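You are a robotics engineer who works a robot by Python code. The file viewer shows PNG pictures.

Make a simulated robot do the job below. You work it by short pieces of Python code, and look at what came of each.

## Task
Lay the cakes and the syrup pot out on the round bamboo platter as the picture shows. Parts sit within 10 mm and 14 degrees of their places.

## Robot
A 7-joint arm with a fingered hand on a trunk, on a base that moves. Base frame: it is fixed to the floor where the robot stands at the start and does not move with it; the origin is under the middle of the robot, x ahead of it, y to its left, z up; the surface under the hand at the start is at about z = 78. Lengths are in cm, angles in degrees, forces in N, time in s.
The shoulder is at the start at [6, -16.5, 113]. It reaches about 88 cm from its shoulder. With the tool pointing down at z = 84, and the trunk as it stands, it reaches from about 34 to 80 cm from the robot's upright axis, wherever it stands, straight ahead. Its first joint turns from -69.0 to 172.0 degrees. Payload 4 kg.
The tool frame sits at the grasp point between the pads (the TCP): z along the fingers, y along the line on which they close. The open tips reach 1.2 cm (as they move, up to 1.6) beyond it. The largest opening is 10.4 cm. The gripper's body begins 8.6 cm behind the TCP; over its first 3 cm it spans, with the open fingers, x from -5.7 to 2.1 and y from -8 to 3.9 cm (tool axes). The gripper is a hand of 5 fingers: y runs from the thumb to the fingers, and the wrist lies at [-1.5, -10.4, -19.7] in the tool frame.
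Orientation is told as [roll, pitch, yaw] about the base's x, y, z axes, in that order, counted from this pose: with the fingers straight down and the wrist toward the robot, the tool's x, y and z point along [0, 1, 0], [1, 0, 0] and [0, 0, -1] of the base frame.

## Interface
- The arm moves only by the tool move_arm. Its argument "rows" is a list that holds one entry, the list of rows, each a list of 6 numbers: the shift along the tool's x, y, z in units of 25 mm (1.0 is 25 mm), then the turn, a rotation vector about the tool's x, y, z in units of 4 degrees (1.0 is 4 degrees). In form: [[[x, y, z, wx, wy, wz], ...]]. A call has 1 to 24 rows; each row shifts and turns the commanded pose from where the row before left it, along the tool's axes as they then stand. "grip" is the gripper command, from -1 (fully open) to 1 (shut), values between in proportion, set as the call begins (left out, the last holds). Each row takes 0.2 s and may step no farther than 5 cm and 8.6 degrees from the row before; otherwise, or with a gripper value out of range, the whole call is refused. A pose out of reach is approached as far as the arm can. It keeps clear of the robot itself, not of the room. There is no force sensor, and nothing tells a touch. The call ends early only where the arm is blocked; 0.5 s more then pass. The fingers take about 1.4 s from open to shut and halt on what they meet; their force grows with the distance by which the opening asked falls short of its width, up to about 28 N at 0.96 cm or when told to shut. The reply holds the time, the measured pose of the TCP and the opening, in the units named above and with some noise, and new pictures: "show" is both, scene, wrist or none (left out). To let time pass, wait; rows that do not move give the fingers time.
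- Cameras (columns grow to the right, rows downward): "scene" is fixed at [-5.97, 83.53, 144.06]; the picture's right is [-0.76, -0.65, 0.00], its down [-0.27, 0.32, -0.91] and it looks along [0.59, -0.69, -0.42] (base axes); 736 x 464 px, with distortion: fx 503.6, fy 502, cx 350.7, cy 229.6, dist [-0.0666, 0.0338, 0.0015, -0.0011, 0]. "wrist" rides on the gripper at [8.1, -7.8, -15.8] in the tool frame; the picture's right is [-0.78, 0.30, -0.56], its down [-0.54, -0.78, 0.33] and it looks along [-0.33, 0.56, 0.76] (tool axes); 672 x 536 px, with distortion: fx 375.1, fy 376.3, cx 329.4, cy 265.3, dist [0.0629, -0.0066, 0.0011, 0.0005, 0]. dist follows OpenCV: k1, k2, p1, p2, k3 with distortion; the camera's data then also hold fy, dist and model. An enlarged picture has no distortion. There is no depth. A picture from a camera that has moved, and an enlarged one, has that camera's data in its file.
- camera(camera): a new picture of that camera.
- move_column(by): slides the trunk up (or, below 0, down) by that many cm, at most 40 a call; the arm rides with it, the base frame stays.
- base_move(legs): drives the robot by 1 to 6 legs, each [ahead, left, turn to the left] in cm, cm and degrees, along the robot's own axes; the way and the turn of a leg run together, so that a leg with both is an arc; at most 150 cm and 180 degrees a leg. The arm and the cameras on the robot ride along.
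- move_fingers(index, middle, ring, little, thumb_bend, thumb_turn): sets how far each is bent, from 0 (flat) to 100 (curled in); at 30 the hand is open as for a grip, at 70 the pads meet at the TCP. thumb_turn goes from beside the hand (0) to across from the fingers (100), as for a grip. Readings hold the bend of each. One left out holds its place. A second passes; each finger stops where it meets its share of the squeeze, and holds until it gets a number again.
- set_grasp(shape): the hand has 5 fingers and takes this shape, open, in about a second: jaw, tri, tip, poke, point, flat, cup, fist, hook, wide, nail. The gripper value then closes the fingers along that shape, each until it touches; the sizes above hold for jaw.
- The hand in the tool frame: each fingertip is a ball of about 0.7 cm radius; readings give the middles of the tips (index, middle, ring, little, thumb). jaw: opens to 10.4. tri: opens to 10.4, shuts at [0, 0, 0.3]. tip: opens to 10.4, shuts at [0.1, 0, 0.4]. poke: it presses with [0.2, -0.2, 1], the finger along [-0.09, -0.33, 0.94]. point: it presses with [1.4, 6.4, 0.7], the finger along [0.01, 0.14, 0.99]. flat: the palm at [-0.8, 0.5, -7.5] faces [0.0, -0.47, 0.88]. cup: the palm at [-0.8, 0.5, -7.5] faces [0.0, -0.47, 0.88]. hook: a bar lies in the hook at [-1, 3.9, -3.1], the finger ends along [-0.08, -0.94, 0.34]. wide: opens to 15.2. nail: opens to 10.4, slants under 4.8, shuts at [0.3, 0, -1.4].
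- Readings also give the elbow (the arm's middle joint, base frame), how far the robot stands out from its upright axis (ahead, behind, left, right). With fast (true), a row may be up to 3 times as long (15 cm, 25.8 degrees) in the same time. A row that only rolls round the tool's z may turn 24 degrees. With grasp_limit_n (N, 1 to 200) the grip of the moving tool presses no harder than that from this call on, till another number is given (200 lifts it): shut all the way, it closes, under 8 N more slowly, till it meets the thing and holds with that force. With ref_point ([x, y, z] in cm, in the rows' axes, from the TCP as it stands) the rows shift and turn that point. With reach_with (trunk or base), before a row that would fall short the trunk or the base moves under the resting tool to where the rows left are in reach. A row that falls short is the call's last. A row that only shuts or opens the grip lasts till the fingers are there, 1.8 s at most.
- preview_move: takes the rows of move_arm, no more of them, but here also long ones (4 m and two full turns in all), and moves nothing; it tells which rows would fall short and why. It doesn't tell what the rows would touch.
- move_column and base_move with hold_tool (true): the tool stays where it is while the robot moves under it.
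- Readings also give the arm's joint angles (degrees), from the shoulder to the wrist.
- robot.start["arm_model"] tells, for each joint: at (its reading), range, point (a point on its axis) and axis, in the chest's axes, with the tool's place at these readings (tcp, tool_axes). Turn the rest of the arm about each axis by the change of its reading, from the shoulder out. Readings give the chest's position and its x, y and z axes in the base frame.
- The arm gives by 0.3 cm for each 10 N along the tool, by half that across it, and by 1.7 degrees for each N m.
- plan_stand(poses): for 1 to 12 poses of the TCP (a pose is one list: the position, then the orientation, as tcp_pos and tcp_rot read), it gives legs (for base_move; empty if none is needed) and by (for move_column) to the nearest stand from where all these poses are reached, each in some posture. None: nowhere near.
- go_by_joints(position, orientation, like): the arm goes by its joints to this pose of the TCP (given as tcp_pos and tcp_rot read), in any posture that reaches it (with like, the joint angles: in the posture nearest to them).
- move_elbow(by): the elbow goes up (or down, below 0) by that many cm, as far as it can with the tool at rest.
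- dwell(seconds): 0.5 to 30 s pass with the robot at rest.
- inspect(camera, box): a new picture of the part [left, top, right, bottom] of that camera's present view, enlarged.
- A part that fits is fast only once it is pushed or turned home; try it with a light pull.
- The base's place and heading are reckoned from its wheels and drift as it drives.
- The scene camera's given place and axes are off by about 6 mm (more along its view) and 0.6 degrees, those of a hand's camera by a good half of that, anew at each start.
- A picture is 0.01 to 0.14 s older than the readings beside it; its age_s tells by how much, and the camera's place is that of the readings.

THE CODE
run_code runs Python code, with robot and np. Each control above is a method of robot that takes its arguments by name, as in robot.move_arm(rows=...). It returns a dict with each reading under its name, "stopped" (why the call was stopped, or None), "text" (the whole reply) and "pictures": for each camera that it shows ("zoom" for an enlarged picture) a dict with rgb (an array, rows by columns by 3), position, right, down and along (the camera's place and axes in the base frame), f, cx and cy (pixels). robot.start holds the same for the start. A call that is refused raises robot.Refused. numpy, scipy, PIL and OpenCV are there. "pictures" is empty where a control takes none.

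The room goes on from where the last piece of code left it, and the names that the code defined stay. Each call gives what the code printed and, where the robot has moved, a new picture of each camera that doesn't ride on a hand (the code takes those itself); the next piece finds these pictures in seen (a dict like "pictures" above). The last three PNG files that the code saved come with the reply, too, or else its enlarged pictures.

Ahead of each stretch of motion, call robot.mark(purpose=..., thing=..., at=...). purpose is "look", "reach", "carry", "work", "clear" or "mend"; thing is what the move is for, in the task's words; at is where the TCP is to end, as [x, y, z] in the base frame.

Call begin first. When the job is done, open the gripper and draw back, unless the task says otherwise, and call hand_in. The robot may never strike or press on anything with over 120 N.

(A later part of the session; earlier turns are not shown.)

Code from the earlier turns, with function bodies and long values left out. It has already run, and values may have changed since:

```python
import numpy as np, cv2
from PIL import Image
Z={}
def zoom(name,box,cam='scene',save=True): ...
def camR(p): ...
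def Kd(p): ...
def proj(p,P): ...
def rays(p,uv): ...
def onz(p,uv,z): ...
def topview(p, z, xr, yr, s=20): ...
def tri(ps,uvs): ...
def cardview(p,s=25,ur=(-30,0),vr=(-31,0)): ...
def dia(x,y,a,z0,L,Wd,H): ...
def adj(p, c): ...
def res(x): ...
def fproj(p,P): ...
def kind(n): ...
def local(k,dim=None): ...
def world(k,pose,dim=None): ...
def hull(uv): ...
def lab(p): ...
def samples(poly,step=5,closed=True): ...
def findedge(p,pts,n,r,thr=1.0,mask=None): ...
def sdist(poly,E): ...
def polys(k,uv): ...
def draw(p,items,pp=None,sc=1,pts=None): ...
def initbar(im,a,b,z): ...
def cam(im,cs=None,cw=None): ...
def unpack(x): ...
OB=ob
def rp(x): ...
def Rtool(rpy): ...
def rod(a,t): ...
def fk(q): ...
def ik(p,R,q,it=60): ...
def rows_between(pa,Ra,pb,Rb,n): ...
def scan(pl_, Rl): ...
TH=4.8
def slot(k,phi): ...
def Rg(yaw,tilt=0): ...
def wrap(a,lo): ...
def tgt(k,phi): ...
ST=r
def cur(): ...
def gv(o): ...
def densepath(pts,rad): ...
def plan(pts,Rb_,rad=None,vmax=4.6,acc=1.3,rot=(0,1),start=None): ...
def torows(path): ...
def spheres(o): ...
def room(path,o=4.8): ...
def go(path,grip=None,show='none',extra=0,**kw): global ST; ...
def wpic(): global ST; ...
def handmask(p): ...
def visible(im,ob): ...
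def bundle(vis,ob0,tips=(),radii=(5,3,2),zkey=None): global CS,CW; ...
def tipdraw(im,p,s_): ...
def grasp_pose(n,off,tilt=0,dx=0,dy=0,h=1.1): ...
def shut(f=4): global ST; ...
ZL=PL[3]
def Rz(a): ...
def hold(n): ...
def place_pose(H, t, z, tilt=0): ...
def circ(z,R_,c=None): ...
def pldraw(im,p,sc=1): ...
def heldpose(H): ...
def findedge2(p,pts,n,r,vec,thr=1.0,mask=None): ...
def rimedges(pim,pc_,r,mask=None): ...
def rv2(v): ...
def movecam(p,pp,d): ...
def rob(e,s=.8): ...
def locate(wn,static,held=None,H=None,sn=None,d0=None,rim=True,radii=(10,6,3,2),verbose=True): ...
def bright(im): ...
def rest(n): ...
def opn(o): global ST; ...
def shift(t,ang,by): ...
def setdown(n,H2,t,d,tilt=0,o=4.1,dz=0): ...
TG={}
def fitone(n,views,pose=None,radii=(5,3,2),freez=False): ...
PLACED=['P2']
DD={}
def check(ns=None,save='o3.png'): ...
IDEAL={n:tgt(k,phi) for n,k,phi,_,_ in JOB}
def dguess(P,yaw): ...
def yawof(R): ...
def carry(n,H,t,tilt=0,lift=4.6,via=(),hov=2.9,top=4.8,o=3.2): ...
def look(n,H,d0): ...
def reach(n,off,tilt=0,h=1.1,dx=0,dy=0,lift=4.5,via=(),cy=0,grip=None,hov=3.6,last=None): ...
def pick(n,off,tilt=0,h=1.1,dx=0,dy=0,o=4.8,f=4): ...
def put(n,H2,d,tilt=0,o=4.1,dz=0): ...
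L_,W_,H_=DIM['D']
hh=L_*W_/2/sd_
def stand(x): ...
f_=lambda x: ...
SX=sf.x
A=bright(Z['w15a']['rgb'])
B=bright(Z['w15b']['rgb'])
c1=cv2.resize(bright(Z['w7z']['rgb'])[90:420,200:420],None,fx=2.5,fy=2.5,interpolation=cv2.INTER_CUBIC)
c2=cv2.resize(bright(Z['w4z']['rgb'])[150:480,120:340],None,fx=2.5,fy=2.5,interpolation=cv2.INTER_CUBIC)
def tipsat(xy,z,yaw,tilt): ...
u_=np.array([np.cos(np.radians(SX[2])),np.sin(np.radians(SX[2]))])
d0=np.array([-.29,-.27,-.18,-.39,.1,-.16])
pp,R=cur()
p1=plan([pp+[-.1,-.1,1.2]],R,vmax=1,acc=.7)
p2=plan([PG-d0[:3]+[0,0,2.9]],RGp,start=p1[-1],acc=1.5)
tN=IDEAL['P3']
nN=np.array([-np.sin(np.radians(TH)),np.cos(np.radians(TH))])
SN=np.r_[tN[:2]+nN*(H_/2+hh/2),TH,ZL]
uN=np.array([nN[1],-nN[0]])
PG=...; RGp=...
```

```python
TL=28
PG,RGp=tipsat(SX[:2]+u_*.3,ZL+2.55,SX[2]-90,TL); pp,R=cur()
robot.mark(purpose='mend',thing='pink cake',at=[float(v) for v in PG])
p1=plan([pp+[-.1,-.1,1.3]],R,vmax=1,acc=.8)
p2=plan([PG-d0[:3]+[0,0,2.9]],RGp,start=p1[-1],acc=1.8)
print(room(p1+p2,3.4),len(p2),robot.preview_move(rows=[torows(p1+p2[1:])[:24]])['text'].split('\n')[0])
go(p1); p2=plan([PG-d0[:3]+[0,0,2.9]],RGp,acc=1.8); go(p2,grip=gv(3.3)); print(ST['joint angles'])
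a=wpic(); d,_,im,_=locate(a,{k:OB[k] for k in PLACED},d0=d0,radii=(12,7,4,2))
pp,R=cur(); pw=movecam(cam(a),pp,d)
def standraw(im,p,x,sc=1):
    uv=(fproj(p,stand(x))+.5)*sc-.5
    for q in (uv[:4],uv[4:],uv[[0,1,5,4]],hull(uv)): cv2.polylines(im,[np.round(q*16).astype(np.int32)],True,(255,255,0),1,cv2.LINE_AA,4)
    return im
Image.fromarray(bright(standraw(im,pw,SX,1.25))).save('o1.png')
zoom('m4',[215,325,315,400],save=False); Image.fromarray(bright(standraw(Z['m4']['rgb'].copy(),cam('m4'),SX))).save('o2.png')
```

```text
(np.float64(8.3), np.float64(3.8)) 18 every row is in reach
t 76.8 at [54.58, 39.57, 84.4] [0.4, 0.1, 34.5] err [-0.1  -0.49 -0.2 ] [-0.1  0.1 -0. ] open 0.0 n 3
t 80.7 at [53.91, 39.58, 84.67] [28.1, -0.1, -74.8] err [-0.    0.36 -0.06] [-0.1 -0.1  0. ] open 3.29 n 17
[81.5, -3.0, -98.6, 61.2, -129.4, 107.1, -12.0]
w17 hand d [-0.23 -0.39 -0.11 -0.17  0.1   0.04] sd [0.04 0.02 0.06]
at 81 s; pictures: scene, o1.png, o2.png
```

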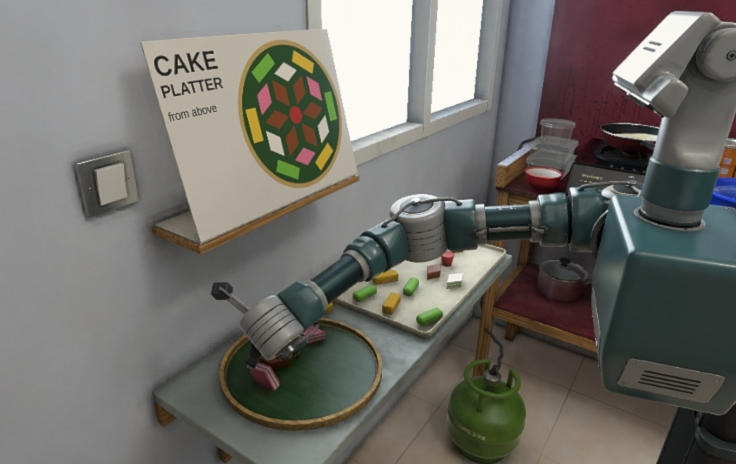

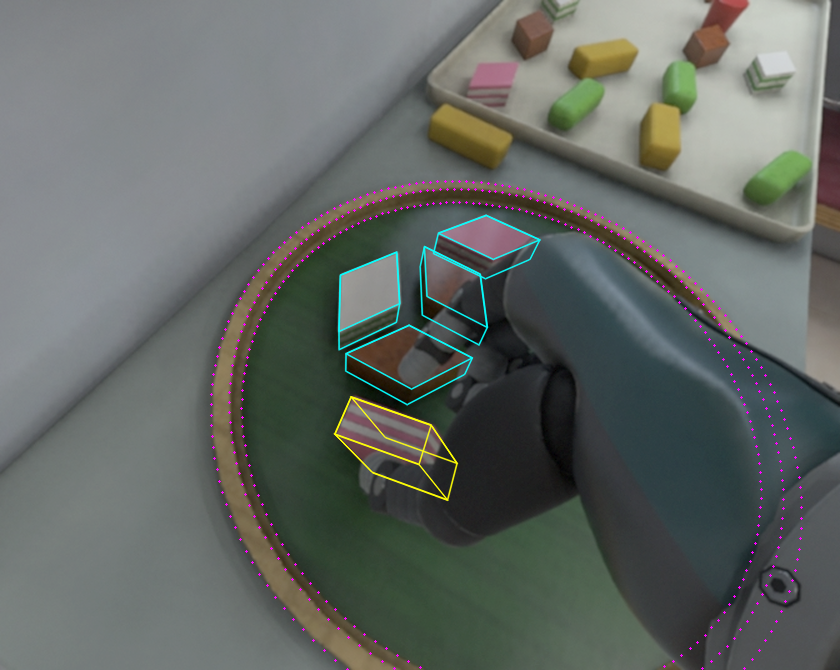

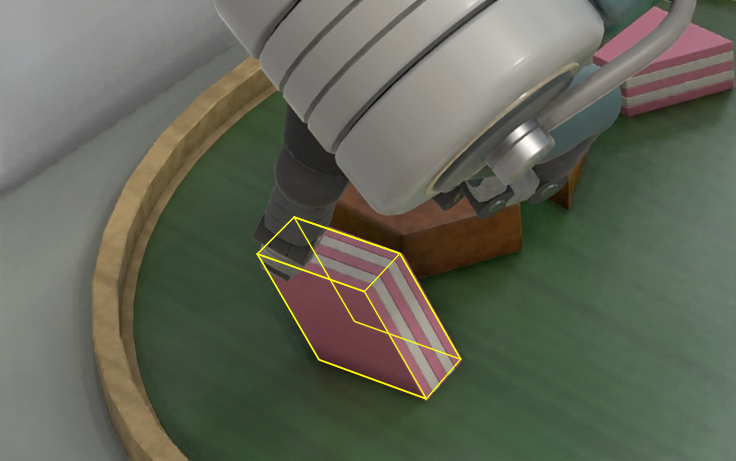

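```python
def shut(f=5,o=2.7):
    global ST
    ST=robot.move_arm(rows=[[[0.]*6]],grip=gv(o),grasp_limit_n=f)
    ft=np.array(ST['fingertips']); print('shut t',ST['clock'],'open',ST['opening'],'tips',ft[0],ft[4],'gap',round(np.linalg.norm(ft[0]-ft[4]),2),ST['stopped'])
P=PG-d[:3]; go(plan([np.r_[P[:2],pp[2]-.8],P],RGp,rad=[(.5,.7)],vmax=1.3,acc=.6))
shut(5,1.2)
Pq,Rq=tipsat(SN[:2]+uN*.3,ZL+2.55,TH-90,TL); pp,R=cur(); Pq=pp+(Pq-PG)
path=plan([pp+[0,0,.7],Pq+[0,0,.7],Pq+[0,0,.03]],Rq,rad=[(.5,.8),(.8,.5)],vmax=1.2,acc=.5,rot=(.1,.9))
pv=robot.preview_move(rows=[torows(path)])['text'].split('\n')[0]; print(pv); assert pv.startswith('every')
robot.mark(purpose='mend',thing='pink cake',at=[float(v) for v in Pq])
go(path)
a=wpic(); d,_,im,_=locate(a,{k:OB[k] for k in PLACED},d0=d,radii=(8,4,2)); pp,R=cur(); pw=movecam(cam(a),pp,d)
Image.fromarray(bright(standraw(im,pw,SN,1.25))).save('o1.png')
zoom('m4',[205,335,305,410],save=False); Image.fromarray(bright(standraw(Z['m4']['rgb'].copy(),cam('m4'),SN))).save('o2.png')
```

```text
t 82.1 at [53.84, 39.13, 81.77] [28.2, 0.0, -74.6] err [-0.01 -0.21  0.01] [ 0.1 -0.2  0.2] open 3.29 n 5
shut t 83.6 open 1.87 tips [0.07 1.38 0.34] [ 0.05 -1.71  0.23] gap 3.09 None
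every row is in reach
t 86.1 at [55.08, 42.29, 82.04] [27.7, -0.2, -85.4] err [-0.16  0.11  0.23] [-0.2  0.3 -0.2] open 1.69 n 7
w18 hand d [-0.41 -0.37 -0.02  0.02  0.16  0.3 ] sd [0.03 0.01 0.04]
at 86 s; pictures: scene, o1.png, o2.png
```

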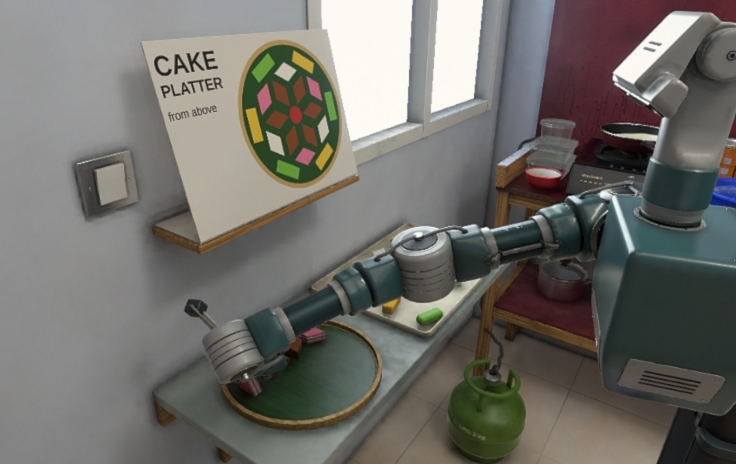

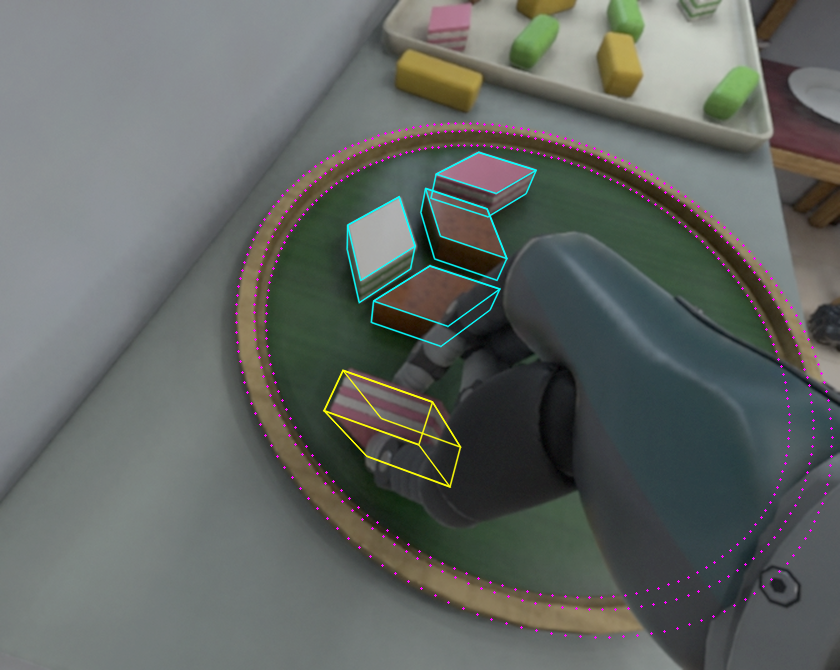

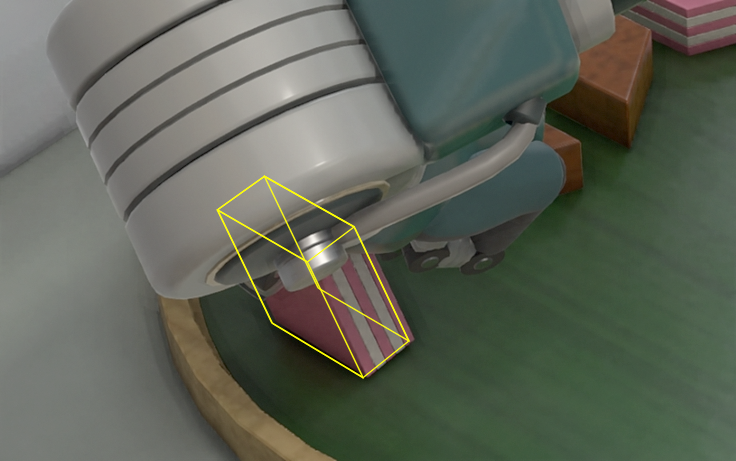

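```python
pp,R=cur(); go([(pp,R),(pp+[0,0,-.25],R)])
opn(5.4); pp,R=cur(); ft=np.array(ST['fingertips'])
gap=-ft[4][1]-.8-H_/2; ydir=R[:,1]; print('gap',gap)
b0=np.array([-(H_+.8),2.85]); pts=[pp+ydir*gap*.35+[0,0,.22],pp+ydir*gap*.75+[0,0,.3],pp+ydir*gap+[0,0,.3]]
for th in (8,16,24,32,39,45):
    c,s_=np.cos(np.radians(th)),np.sin(np.radians(th)); b=np.array([c*b0[0]+s_*b0[1],-s_*b0[0]+c*b0[1]])
    pts.append(pp+ydir*(gap+b[0]-b0[0])+[0,0,.3+(b[1]-b0[1])*.85])
path=[(pp,R)]+[(q,R) for q in pts]
pv=robot.preview_move(rows=[torows(path)])['text'].split('\n')[0]; print(pv); assert pv.startswith('every')
robot.mark(purpose='mend',thing='pink cake',at=[float(v) for v in pts[-1]])
go(path)
OB['P3']=np.r_[IDEAL['P3'],ZL]
a=wpic(); d,_,im,_=locate(a,{k:OB[k] for k in PLACED},d0=d,radii=(8,4,2)); pp,R=cur(); pw=movecam(cam(a),pp,d)
Image.fromarray(bright(draw(Z[a],{k:OB[k] for k in PLACED+['P3']},pw,sc=1.25))).save('o1.png')
zoom('m4',[205,335,305,410],save=False); Image.fromarray(bright(draw(Z['m4'],{'P3':OB['P3']},cam('m4')))).save('o2.png')
```

```text
t 86.7 at [55.1, 42.39, 81.76] [27.7, -0.2, -85.4] err [ 0.02  0.1  -0.03] [0. 0. 0.] open 1.69 n 1
open t 88.4 open 5.4 tips [-0.04  3.34  0.41] [ 0.03 -3.49  0.37] [55.08, 42.41, 81.73] None
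gap 1.7323594477111341
every row is in reach
t 90.9 at [55.66, 37.73, 82.86] [27.7, -0.2, -85.4] err [ 0.22 -0.15 -0.11] [0. 0. 0.] open 5.39 n 9
w19 hand d [-0.23 -0.41 -0.09 -0.14  0.18  0.22] sd [0.02 0.02 0.04]
at 91 s; pictures: scene, o1.png, o2.png
```

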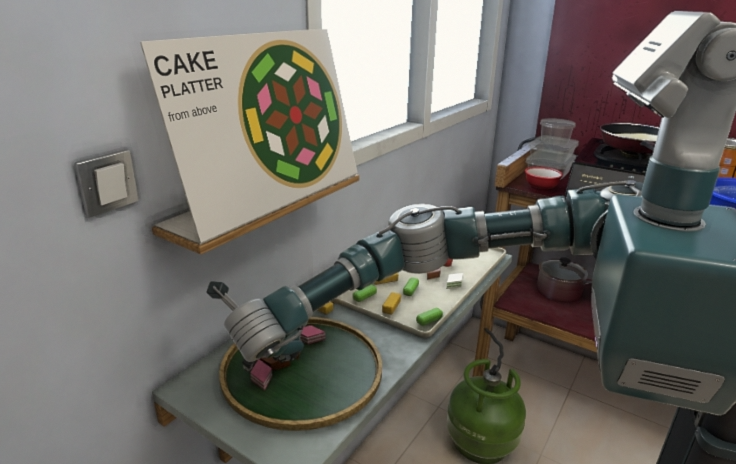

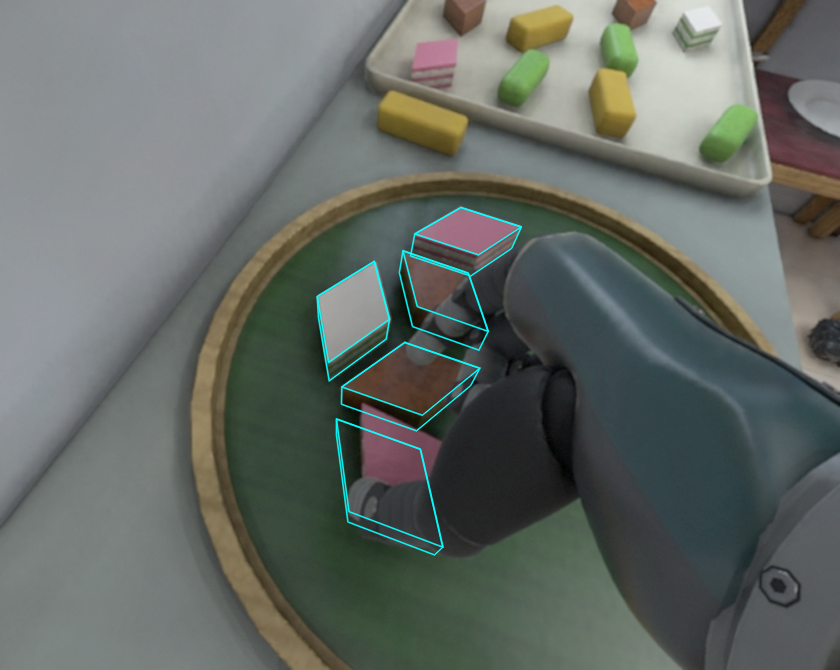

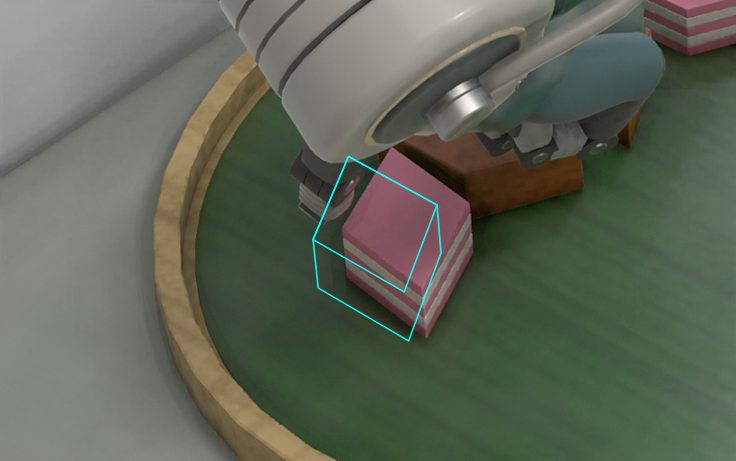

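```python
q=onz(cam('m4'),[(392,149),(470,205),(425,289),(343,231)],ZL+H_); c=q.mean(0); a_=np.degrees(np.arctan2(*(q[2]-q[0])[[1,0]]))
OB['P3']=fitone('P3',[(Z['m4'],cam('m4'),None,1.5)],pose=[c[0],c[1],a_,ZL]); print(OB['P3'],OB['P3'][:3]-IDEAL['P3'])
P,R=grasp_pose('P3',60,h=1.05); d0=np.array([.06,-.46,.09,.2,0,.2]); pp,_=cur()
path=plan([pp+[0,0,1.3],P-d0[:3]+[0,0,3.4]],R,rad=[(.6,.5)],acc=1.8,rot=(.15,1))
S=spheres(5.4); print('lowest',min((p+S[:,:3]@R_.T)[:,2].__sub__(S[:,3]).min() for p,R_ in path)-ZL,room(path),len(path))
pv=robot.preview_move(rows=[torows(path)[:24]])['text'].split('\n')[0]; print(pv); assert pv.startswith('every')
robot.mark(purpose='mend',thing='pink cake',at=[float(v) for v in P])
go(path,grip=gv(4.6)); a=wpic(); d,_,im,_=locate(a,{k:OB[k] for k in PLACED+['P3']},d0=d0,radii=(10,6,3,2)); DD['P3']=d
Image.fromarray(bright(im)).save('o1.png')
```

```text
[ 54.64247244  38.51022258 147.31419332  78.74730243] [-0.46484402 -0.82640751 -7.48580668]
lowest 2.7660544883648015 (np.float64(8.5), np.float64(4.1)) 19
every row is in reach
t 95.0 at [54.49, 38.93, 83.42] [0.2, -0.1, 27.3] err [-0.09 -0.04 -0.09] [ 0.2  0.  -0. ] open 4.53 n 18
w20 hand d [ 0.   -0.44 -0.05  0.14 -0.26  0.05] sd [0.04 0.01 0.03]
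at 95 s; pictures: scene, o1.png
```

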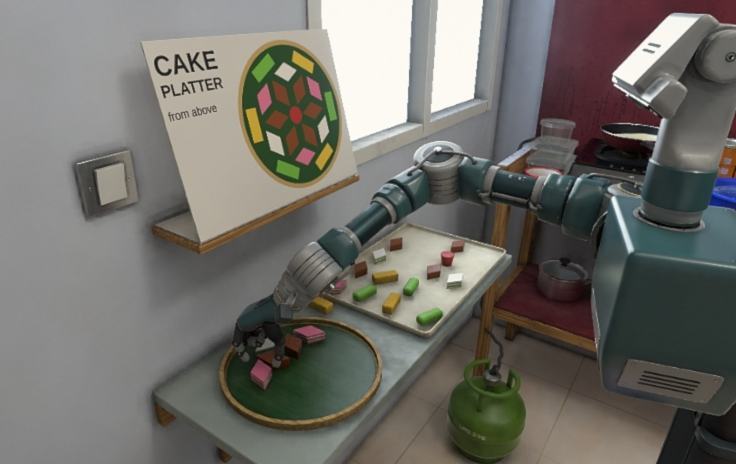

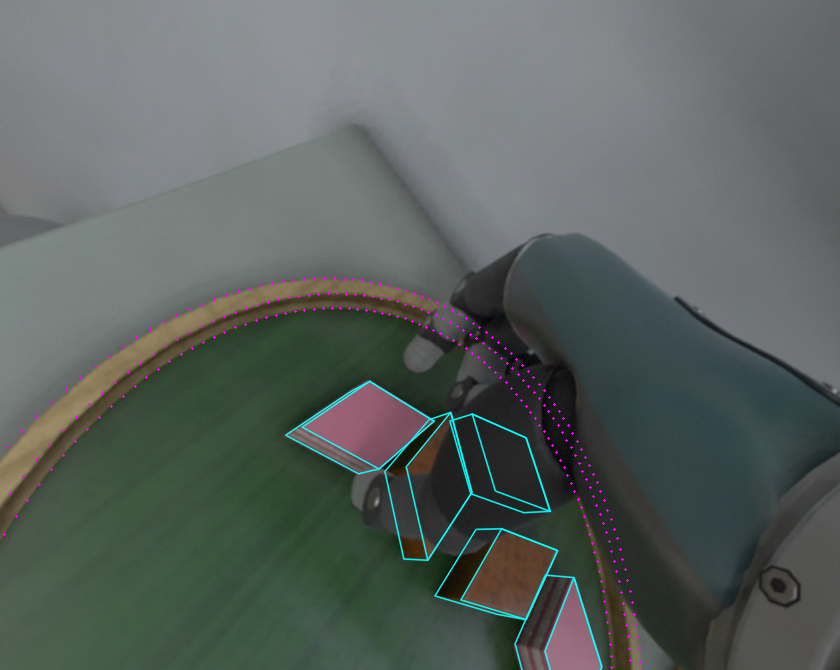

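```python
def pick(n,off,tilt=0,h=1.05,dx=0,dy=0,o=4.8,f=5,oc=2.7):
    d=DD[n]; P,R=grasp_pose(n,off,tilt,dx,dy,h); P=P-d[:3]; R=Rz(-d[5])@R; pp,_=cur()
    go(plan([np.r_[P[:2],pp[2]-.9],P],R,rad=[(.6,.8)],vmax=1.5,acc=.7,rot=(0,.6)),grip=gv(o))
    shut(f,oc); pp,R=cur(); g=OB[n]; R=Rz(d[5])@R
    c=R.T@(np.array([g[0],g[1],g[3]])-pp-d[:3]); ft=np.array(ST['fingertips']); c[1]=(ft[0][1]+ft[4][1])/2+.03
    return (c,R.T@Rz(g[2]))
H=pick('P3',60,o=4.6)
d,H2=look('P3',H,DD['P3'])
P,R=place_pose(H2,TG['P3'],ZL); P=P-d[:3]; pp,_=cur(); P[2]=pp[2]
robot.mark(purpose='mend',thing='pink cake',at=[float(v) for v in P])
go(plan([pp+[0,0,.6],P+[0,0,.6],P],R,rad=[(.4,.4),(.4,.4)],vmax=.8,acc=.5,rot=(.1,.9)))
d,H2=look('P3',H2,d); pp,R=cur(); c=pp+d[:3]+R@H2[0]; print(c-np.r_[TG['P3'][:2],ZL],ST['fingertips'])
```

```text
t 96.4 at [54.76, 38.91, 80.32] [-0.2, -0.2, 27.2] err [ 0.12 -0.04  0.08] [-0.1 -0.3 -0.1] open 4.53 n 5
shut t 97.7 open 3.22 tips [-0.02  2.3   0.37] [ 0.   -2.22  0.28] gap 4.52 None
w21 hand d [-0.04 -0.35  0.03  0.2  -0.18  0.16] sd [0.02 0.01 0.02] in hand [-0.08 -0.09  0.09  0.15 -4.33 -0.65] sd [0.02 0.02 0.04]
t 99.0 at [55.1, 39.73, 80.4] [0.0, 0.1, 34.1] err [-0.02 -0.05  0.09] [-0.1  0.1  0.1] open 3.16 n 5
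w22 hand d [ 0.04 -0.45  0.05  0.24 -0.06  0.03] sd [0.03 0.01 0.02] in hand [ 0.04  0.   -0.06  1.22 -1.63 -0.74] sd [0.02 0.02 0.03]
[ 0.03391714 -0.1433122   0.16043031] [[-0.02, 2.3, 0.37], [-0.93, -0.31, -5.58], [-2.55, -0.5, -6.42], [-3.71, -0.62, -6.83], [0.13, -2.3, 0.33]]
at 99 s; pictures: scene, o1.png, o2.png
```

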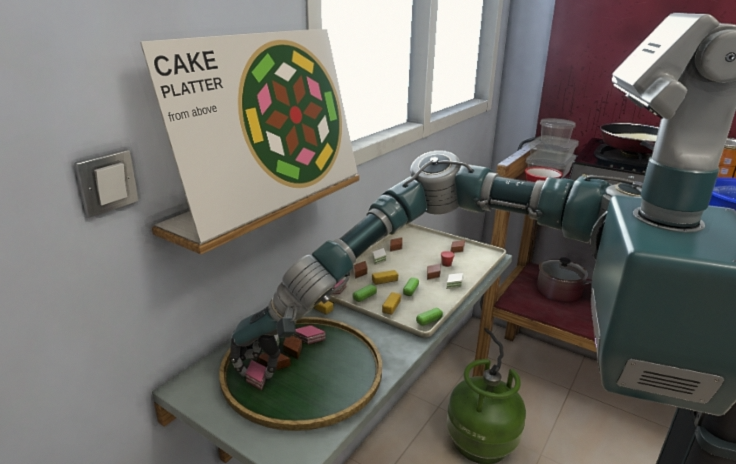

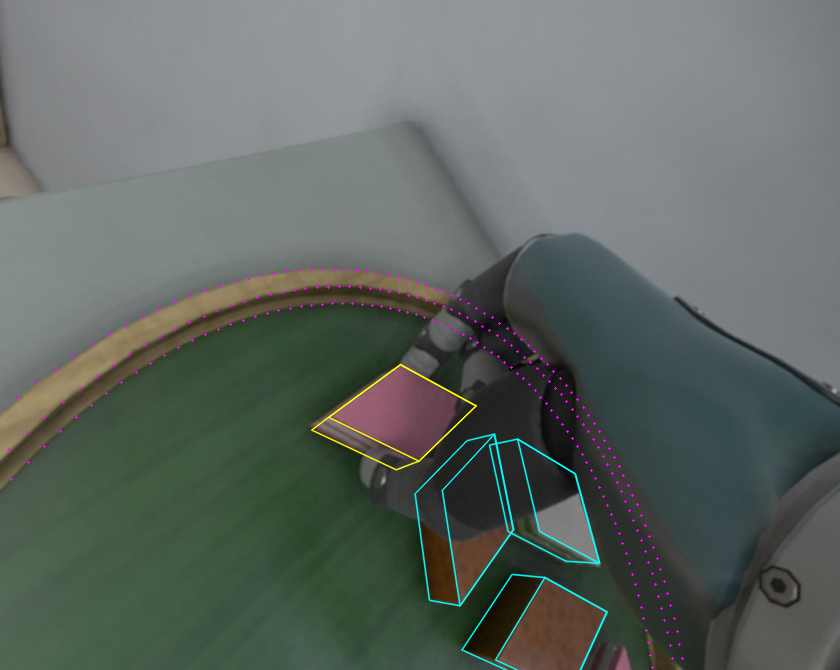

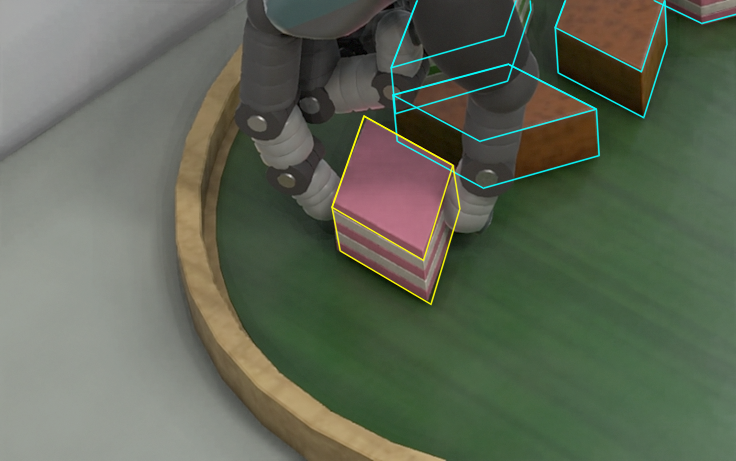

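```python
pp,R=cur(); go([(pp,R),(pp+[0,.08,-.12],R)]); opn(4.1); PLACED.append('P3'); OB['P3']=np.r_[IDEAL['P3'],ZL]
d=reach('B2',60,cy=0,lift=4.3,via=[np.array([57,8,85.2])]); check()
```

```text
t 99.6 at [55.13, 39.88, 80.33] [-0.1, 0.1, 34.1] err [0.03 0.07 0.05] [-0.1 -0.1  0. ] open 3.16 n 1
open t 101.1 open 4.09 tips [-0.05  2.77  0.43] [ 0.   -2.96  0.22] [55.12, 39.85, 80.28] None
room (np.float64(0.8), np.float64(4.7))
t 106.2 at [67.95, -22.82, 83.59] [-0.2, 0.3, -24.9] err [-0.07  0.49 -0.27] [-0.1  0.4  0. ] open 4.15 n 20
w23 hand d [-0.21 -0.11 -0.06 -0.35  0.17 -0.12] sd [0.02 0.02 0.03] 
B2 refit [ 0.    0.01 -0.1  -0.  ]
P2 from ideal [ 0.19 -0.04 -0.26] |0.20|
B4 from ideal [-0.   -0.02 -0.58] |0.02|
W2 from ideal [-0.04  0.21  1.67] |0.21|
B6 from ideal [-0.06  0.02  0.21] |0.06|
P3 from ideal [-0.07  0.07 -0.92] |0.10|
at 106 s; pictures: scene, o1.png, o3.png
```

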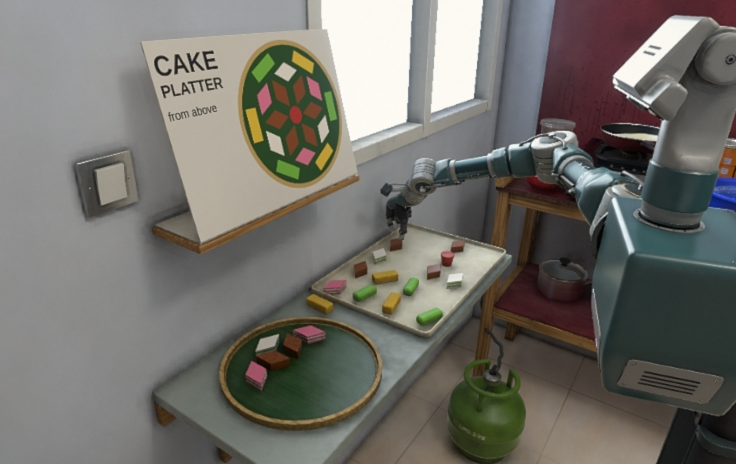

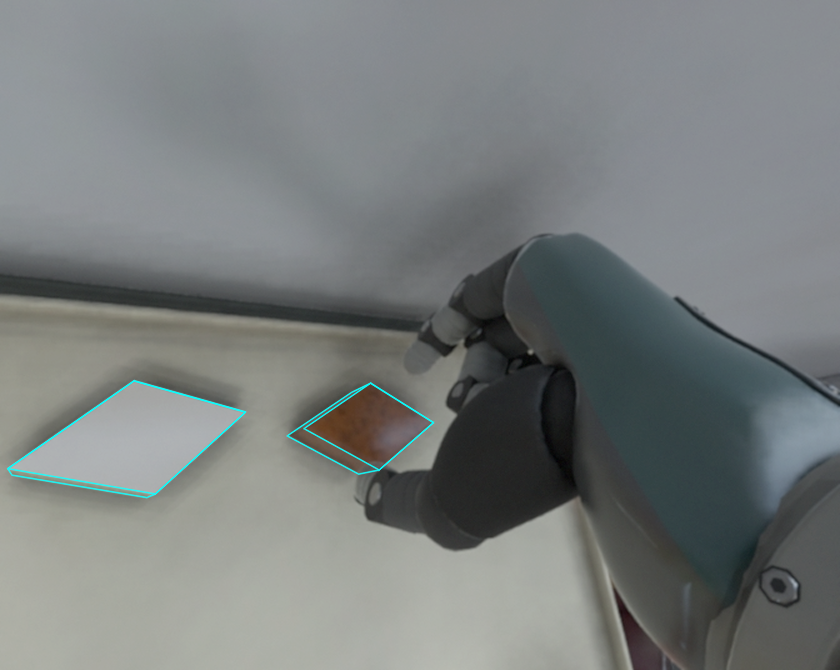

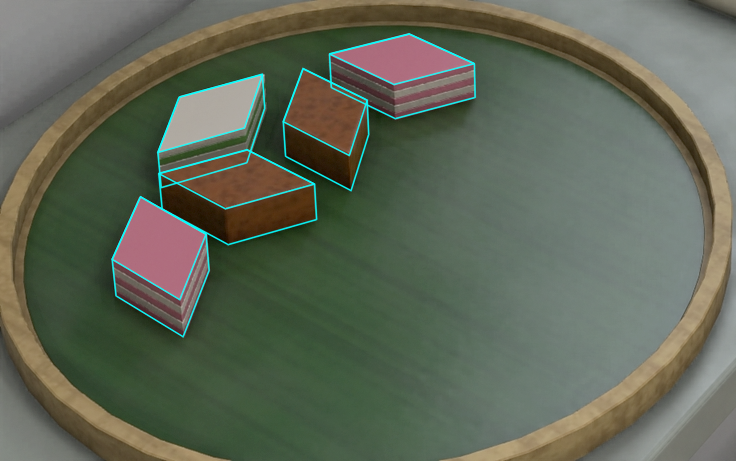

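```python
def inhand(n,H):
    a=wpic(); d,H2,im,_=locate(a,{k:v for k,v in OB.items() if k not in PLACED and k!=n},n,H,None,d0=DD[n],rim=False,radii=(6,3,2))
    zoom('wi',[230,260,400,420],cam='wrist',save=False); Z['wi_'+n]=Z['wi']; return H2
def cmp(n):
    zoom('wj',[230,260,400,420],cam='wrist',save=False); Image.fromarray(bright(np.hstack([Z['wi_'+n]['rgb'],Z['wj']['rgb']]))).save('o3.png')
H=pick('B2',60,o=4.6); TG['B2']=IDEAL['B2']; H1=inhand('B2',H)
d,H2=carry('B2',H,TG['B2']); print(H1[0],H2[0],ST['fingertips']); cmp('B2')
```

```text
t 107.6 at [68.22, -23.55, 80.42] [0.3, 0.1, -24.7] err [-0.02 -0.35  0.15] [ 0.3 -0.   0.2] open 4.43 n 5
shut t 108.9 open 3.15 tips [0.01 2.2  0.29] [-0.01 -2.21  0.34] gap 4.41 None
w24 hand d [-0.13 -0.1  -0.11 -0.34  0.34 -0.01] sd [0.02 0.01 0.06] in hand [-0.29  0.28  0.37 -0.17 -3.66  0.89] sd [0.03 0.04 0.09]
room (np.float64(1.3), np.float64(3.3))
t 113.6 at [50.79, 36.98, 83.2] [0.1, 0.1, -25.2] err [-0.02 -0.12 -0.1 ] [ 0.1  0.  -0.1] open 3.25 n 19
joints [90.7, 8.2, -108.6, 79.8, -118.7, 90.4, -58.2]
w25 hand d [ 0.01 -0.49 -0.09  0.02 -0.14  0.2 ] sd [0.02 0.01 0.02] in hand [-0.31  0.01  0.13  1.84 -0.32  1.97] sd [0.02 0.02 0.04]
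[-0.01047209  0.30623074  1.95816308] [0.0271312  0.00545269 1.72610343] [[0.01, 2.2, 0.29], [-0.8, -0.29, -5.68], [-2.48, -0.53, -6.35], [-3.63, -0.64, -6.91], [0.12, -2.18, 0.35]]
at 114 s; pictures: scene, o1.png, o2.png, o3.png
```

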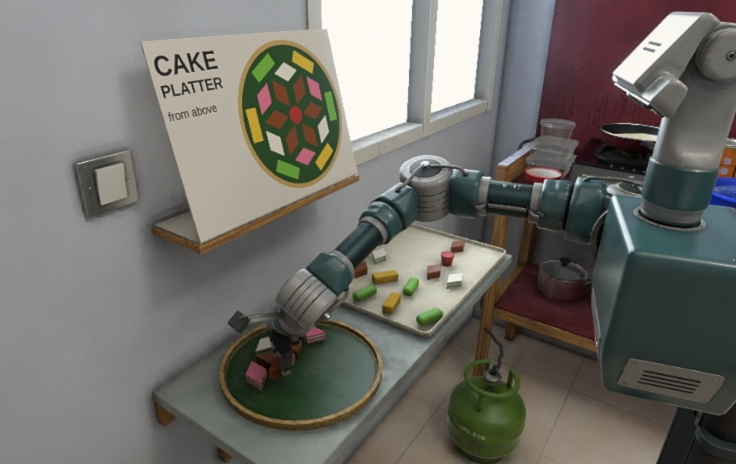

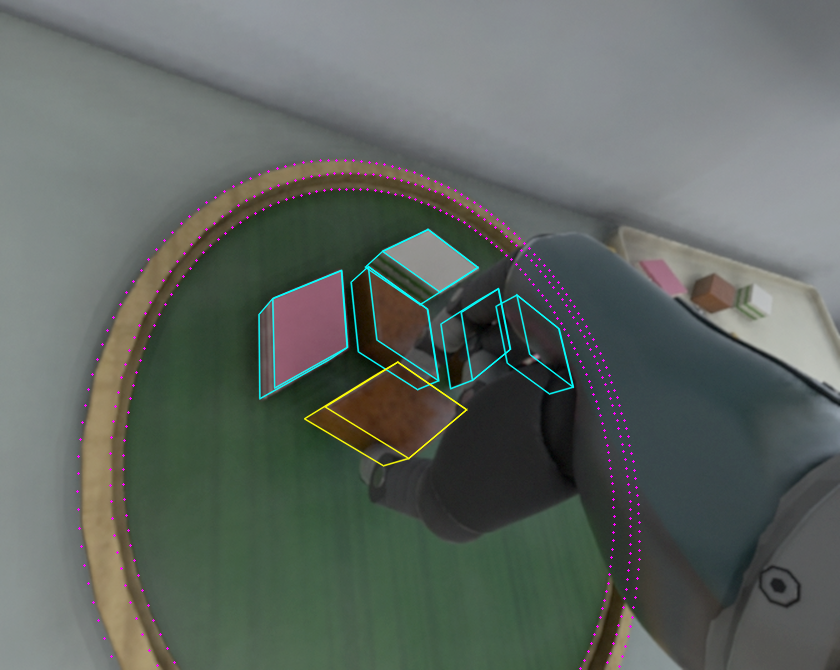

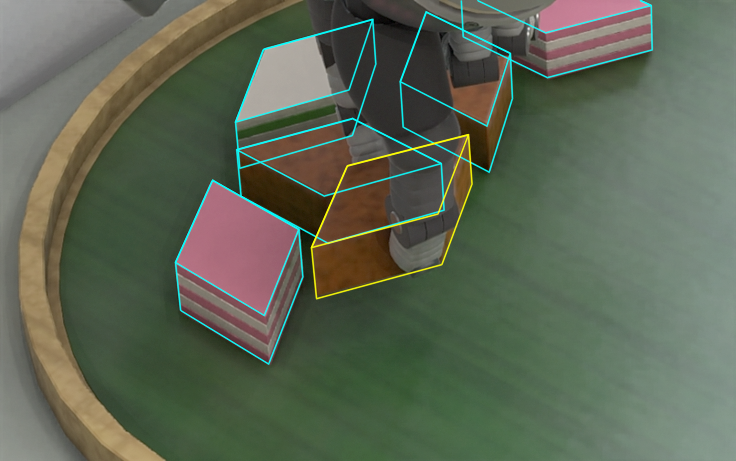

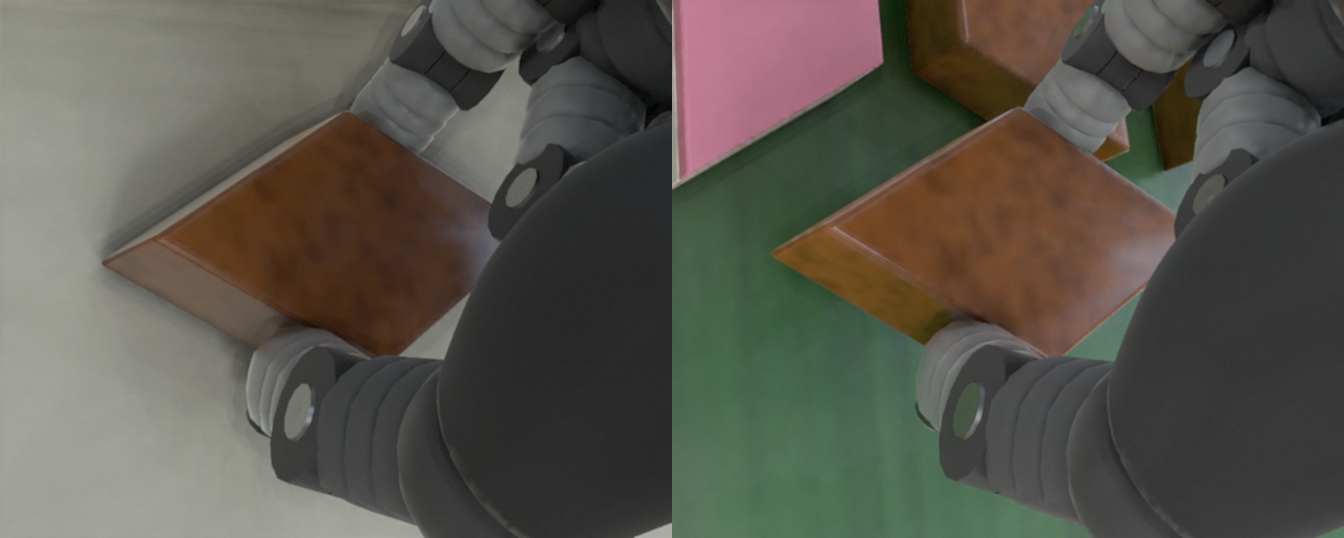

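```python
cy=put('B2',H2,d)
d=reach('W3',60,cy=cy,lift=4.5,tilt=8,h=.9); check()
```

```text
t 115.0 at [50.96, 37.37, 80.62] [-0.2, 0.0, -23.3] err [0.2  0.02 0.06] [-0.2  0.1  0. ] open 3.05 n 5
bottom z 0.06 off [0.2  0.02]
open t 116.5 open 4.07 tips [-0.02  2.73  0.43] [-0.18 -2.76  0.36] [50.94, 37.37, 80.64] None
room (np.float64(12.6), np.float64(9.0))
t 120.3 at [44.79, -16.14, 83.49] [8.2, 0.1, -36.9] err [ 0.17  0.09 -0.16] [ 0.2 -0.  -0. ] open 4.07 n 17
w26 hand d [-0.05 -0.   -0.04 -0.01 -0.23 -0.08] sd [0.01 0.02 0.03] 
W3 refit [ 0.   -0.02 -0.13 -0.  ]
P2 from ideal [ 0.2  -0.04 -0.02] |0.20|
B4 from ideal [-0.01 -0.02 -0.66] |0.02|
W2 from ideal [-0.04  0.2   1.61] |0.21|
B6 from ideal [-0.06  0.02  0.19] |0.06|
P3 from ideal [-0.07  0.07 -0.77] |0.10|
B2 from ideal [0.13 0.06 2.51] |0.14|
at 120 s; pictures: scene, o1.png, o3.png
```

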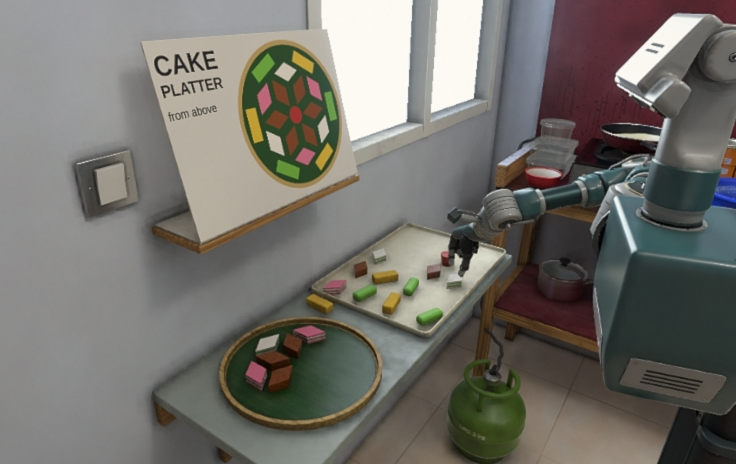

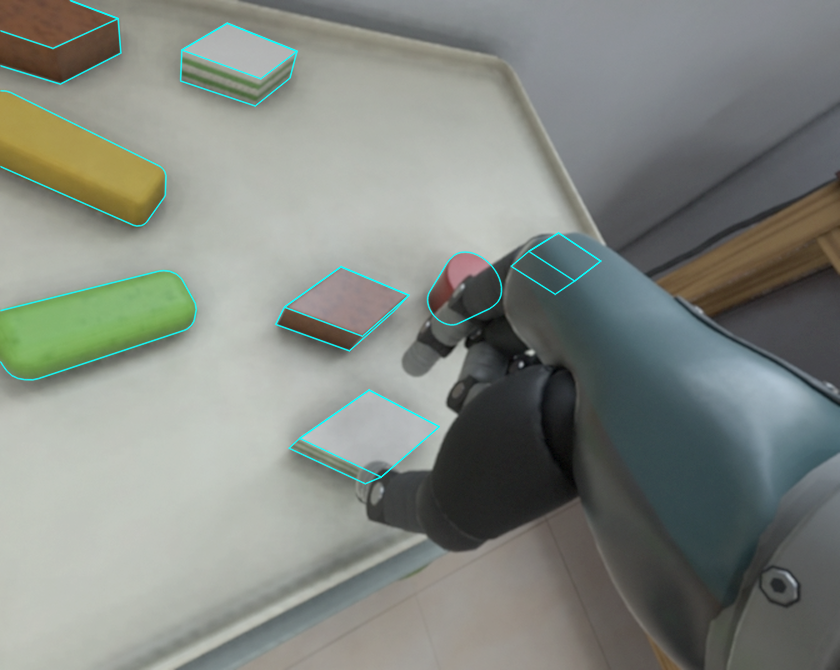

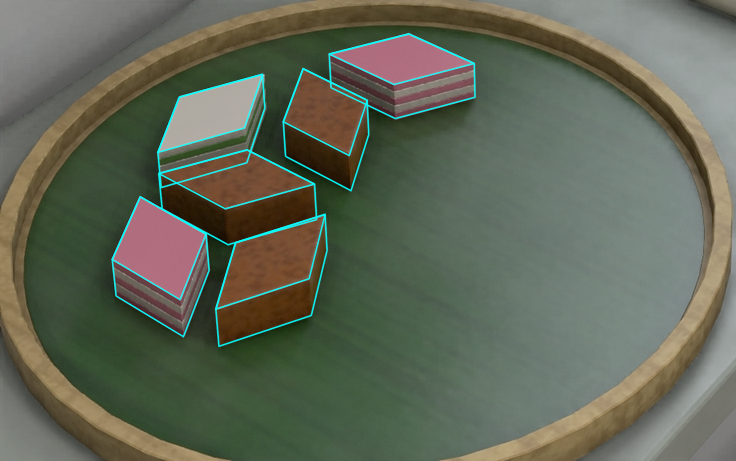

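```python
def canplace(n,off,tilt):
    t=IDEAL[n]; Pq,Rq=tipsat(t[:2]+[.3,.6],ZL+1.0,wrap(t[2]+off,-110)-2,tilt); pp,R=cur()
    return robot.preview_move(rows=[rows_between(pp,R,Pq+[0,0,3],Rq,20)+rows_between(Pq+[0,0,3],Rq,Pq,Rq,2)])['text'].split('\n')[0]
s_=canplace('W3',60,8); print(s_); assert s_.startswith('every')
H=pick('W3',60,tilt=8,h=.92); TG['W3']=IDEAL['W3']
d,H2=carry('W3',H,TG['W3'],tilt=8); print(H2[0],ST['fingertips'])
```

```text
every row is in reach
t 121.8 at [44.45, -16.29, 80.17] [8.1, 0.0, -36.9] err [-0.22 -0.05  0.06] [ 0.1 -0.1  0. ] open 4.75 n 5
shut t 123.1 open 3.33 tips [-0.07  2.28  0.31] [-0.06 -2.36  0.32] gap 4.64 None
room (np.float64(13.9), np.float64(4.7))
t 127.1 at [45.91, 39.03, 82.97] [8.0, -0.1, -85.1] err [-0.24  0.19 -0.22] [-0.1 -0.   0.2] open 3.14 n 18
joints [84.2, -7.8, -101.8, 55.2, -102.9, 112.8, -9.8]
w27 hand d [-0.38 -0.5  -0.18 -0.28 -0.    0.24] sd [0.01 0.01 0.02] in hand [ 0.26 -0.04  0.15  1.09  0.23 -0.16] sd [0.01 0.01 0.03]
[ 0.30721944 -0.06641158  1.54735453] [[-0.07, 2.28, 0.31], [-0.82, -0.19, -5.74], [-2.51, -0.52, -6.4], [-3.63, -0.56, -6.95], [-0.06, -2.36, 0.32]]
at 127 s; pictures: scene, o1.png, o2.png
```

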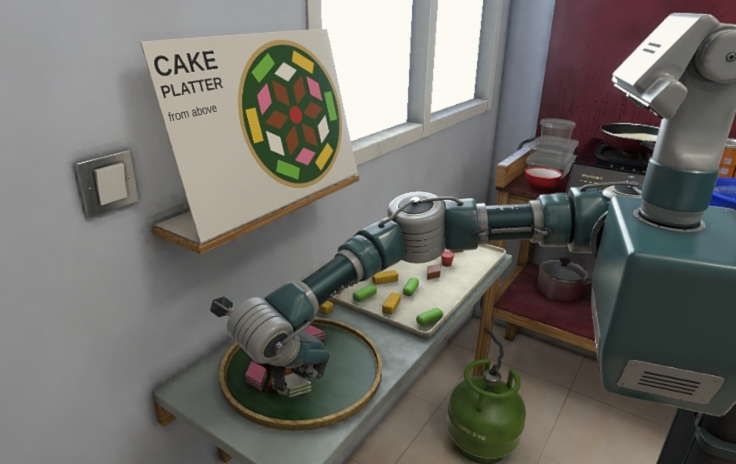

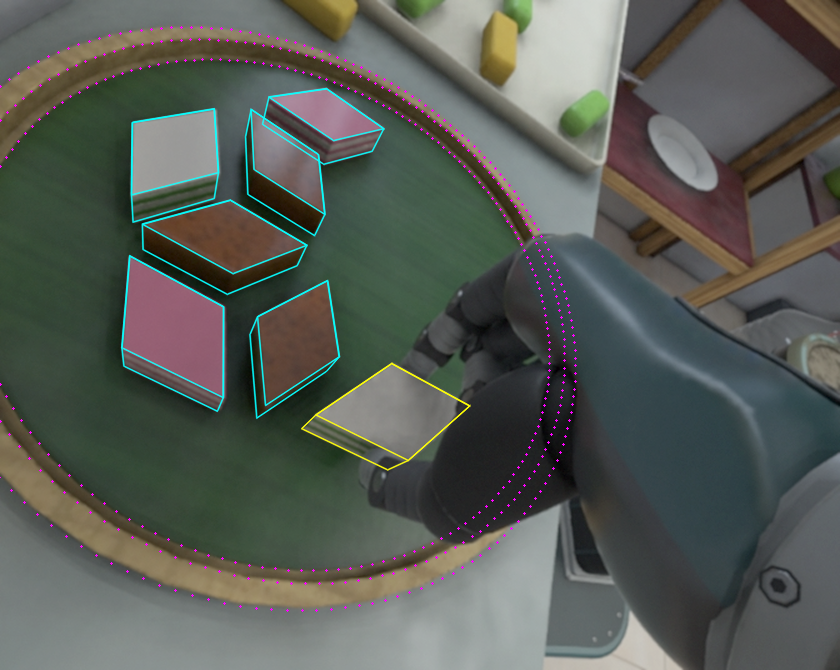

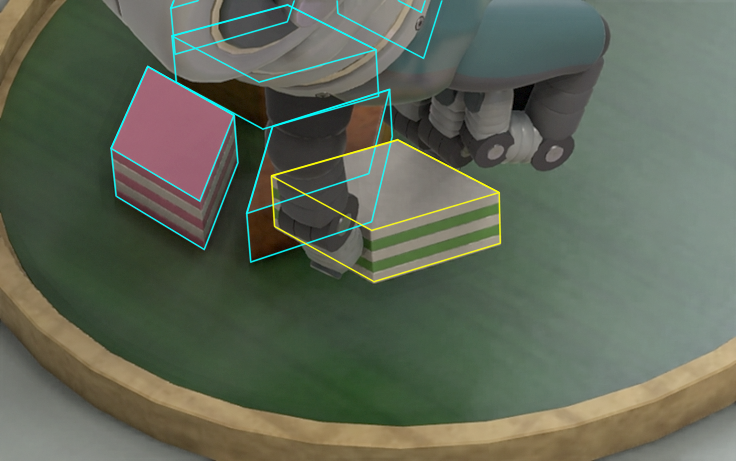

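```python
q=np.r_[onz(cam('pA'),[(2,308),(465,2)],78.25),onz(cam('w0c'),[(50,3),(440,222)],78.25),onz(movecam(cam('w23'),np.array(Z['w23']['st']['tcp_pos']),DD['B2']),np.array([(5,275),(400,319)])/1.25,78.25)]
print(np.round(q,2),np.round(q[:,0]-(72-.085*q[:,1]),2))
def spheres(o):
    return np.array([[0,o/2+.62,.45,.65],[0,-o/2-.75,.3,.8],[.2,o/2+1.3,-1.2,.8],[.4,o/2*.5+3.2,-3.3,.85],[.8,3.2,-8,1.3],[0,-o/2-1.8,-2,1],[0,-4,-7,1.5],[-1,3.3,-4,1],[-2.6,3,-4,1],[-4.2,2.7,-5,1],[-1,1,-3.1,.9],[-3,1,-3.6,.9],[-4.3,2,-8.5,1.5],[8.6,-8.7,-17,2.5],[-1.5,-10.4,-19.7,5.3]])
cy=put('W3',H2,d,tilt=8)
d=reach('B1',60,cy=cy,lift=4.5,h=.9,via=[np.array([57,10,85.0])]); check()
```

```text
[[ 68.79  40.31  78.25]
 [ 70.52  20.84  78.25]
 [ 69.96  29.16  78.25]
 [ 71.31   9.49  78.25]
 [ 73.26  -9.44  78.25]
 [ 74.76 -26.65  78.25]] [0.22 0.29 0.43 0.12 0.46 0.5 ]
t 128.5 at [46.11, 38.69, 80.47] [7.9, -0.2, -85.5] err [ 0.14 -0.29  0.06] [-0.2  0.1  0.3] open 3.14 n 5
bottom z 0.06 off [ 0.13 -0.29]
open t 129.8 open 4.06 tips [0.02 2.69 0.41] [-0.09 -2.8   0.31] [46.11, 38.69, 80.5] None
room (np.float64(0.9), np.float64(3.0))
t 134.0 at [66.08, -5.06, 83.82] [0.1, 0.0, -13.4] err [-0.32  0.03  0.16] [ 0.1 -0.  -0.5] open 4.05 n 17
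w28 hand d [-0.08 -0.07  0.11 -0.07  0.05  0.33] sd [0.02 0.02 0.03] 
B1 refit [ 0.    0.01  0.34 -0.  ]
P2 from ideal [ 0.2  -0.04 -0.1 ] |0.20|
B4 from ideal [-0.01 -0.02 -0.65] |0.02|
W2 from ideal [-0.04  0.21  1.69] |0.21|
B6 from ideal [-0.06  0.02  0.21] |0.06|
P3 from ideal [-0.08  0.07 -0.7 ] |0.11|
B2 from ideal [0.12 0.07 2.52] |0.14|
W3 from ideal [ 0.04 -0.18 -0.65] |0.19|
at 134 s; pictures: scene, o1.png, o3.png
```

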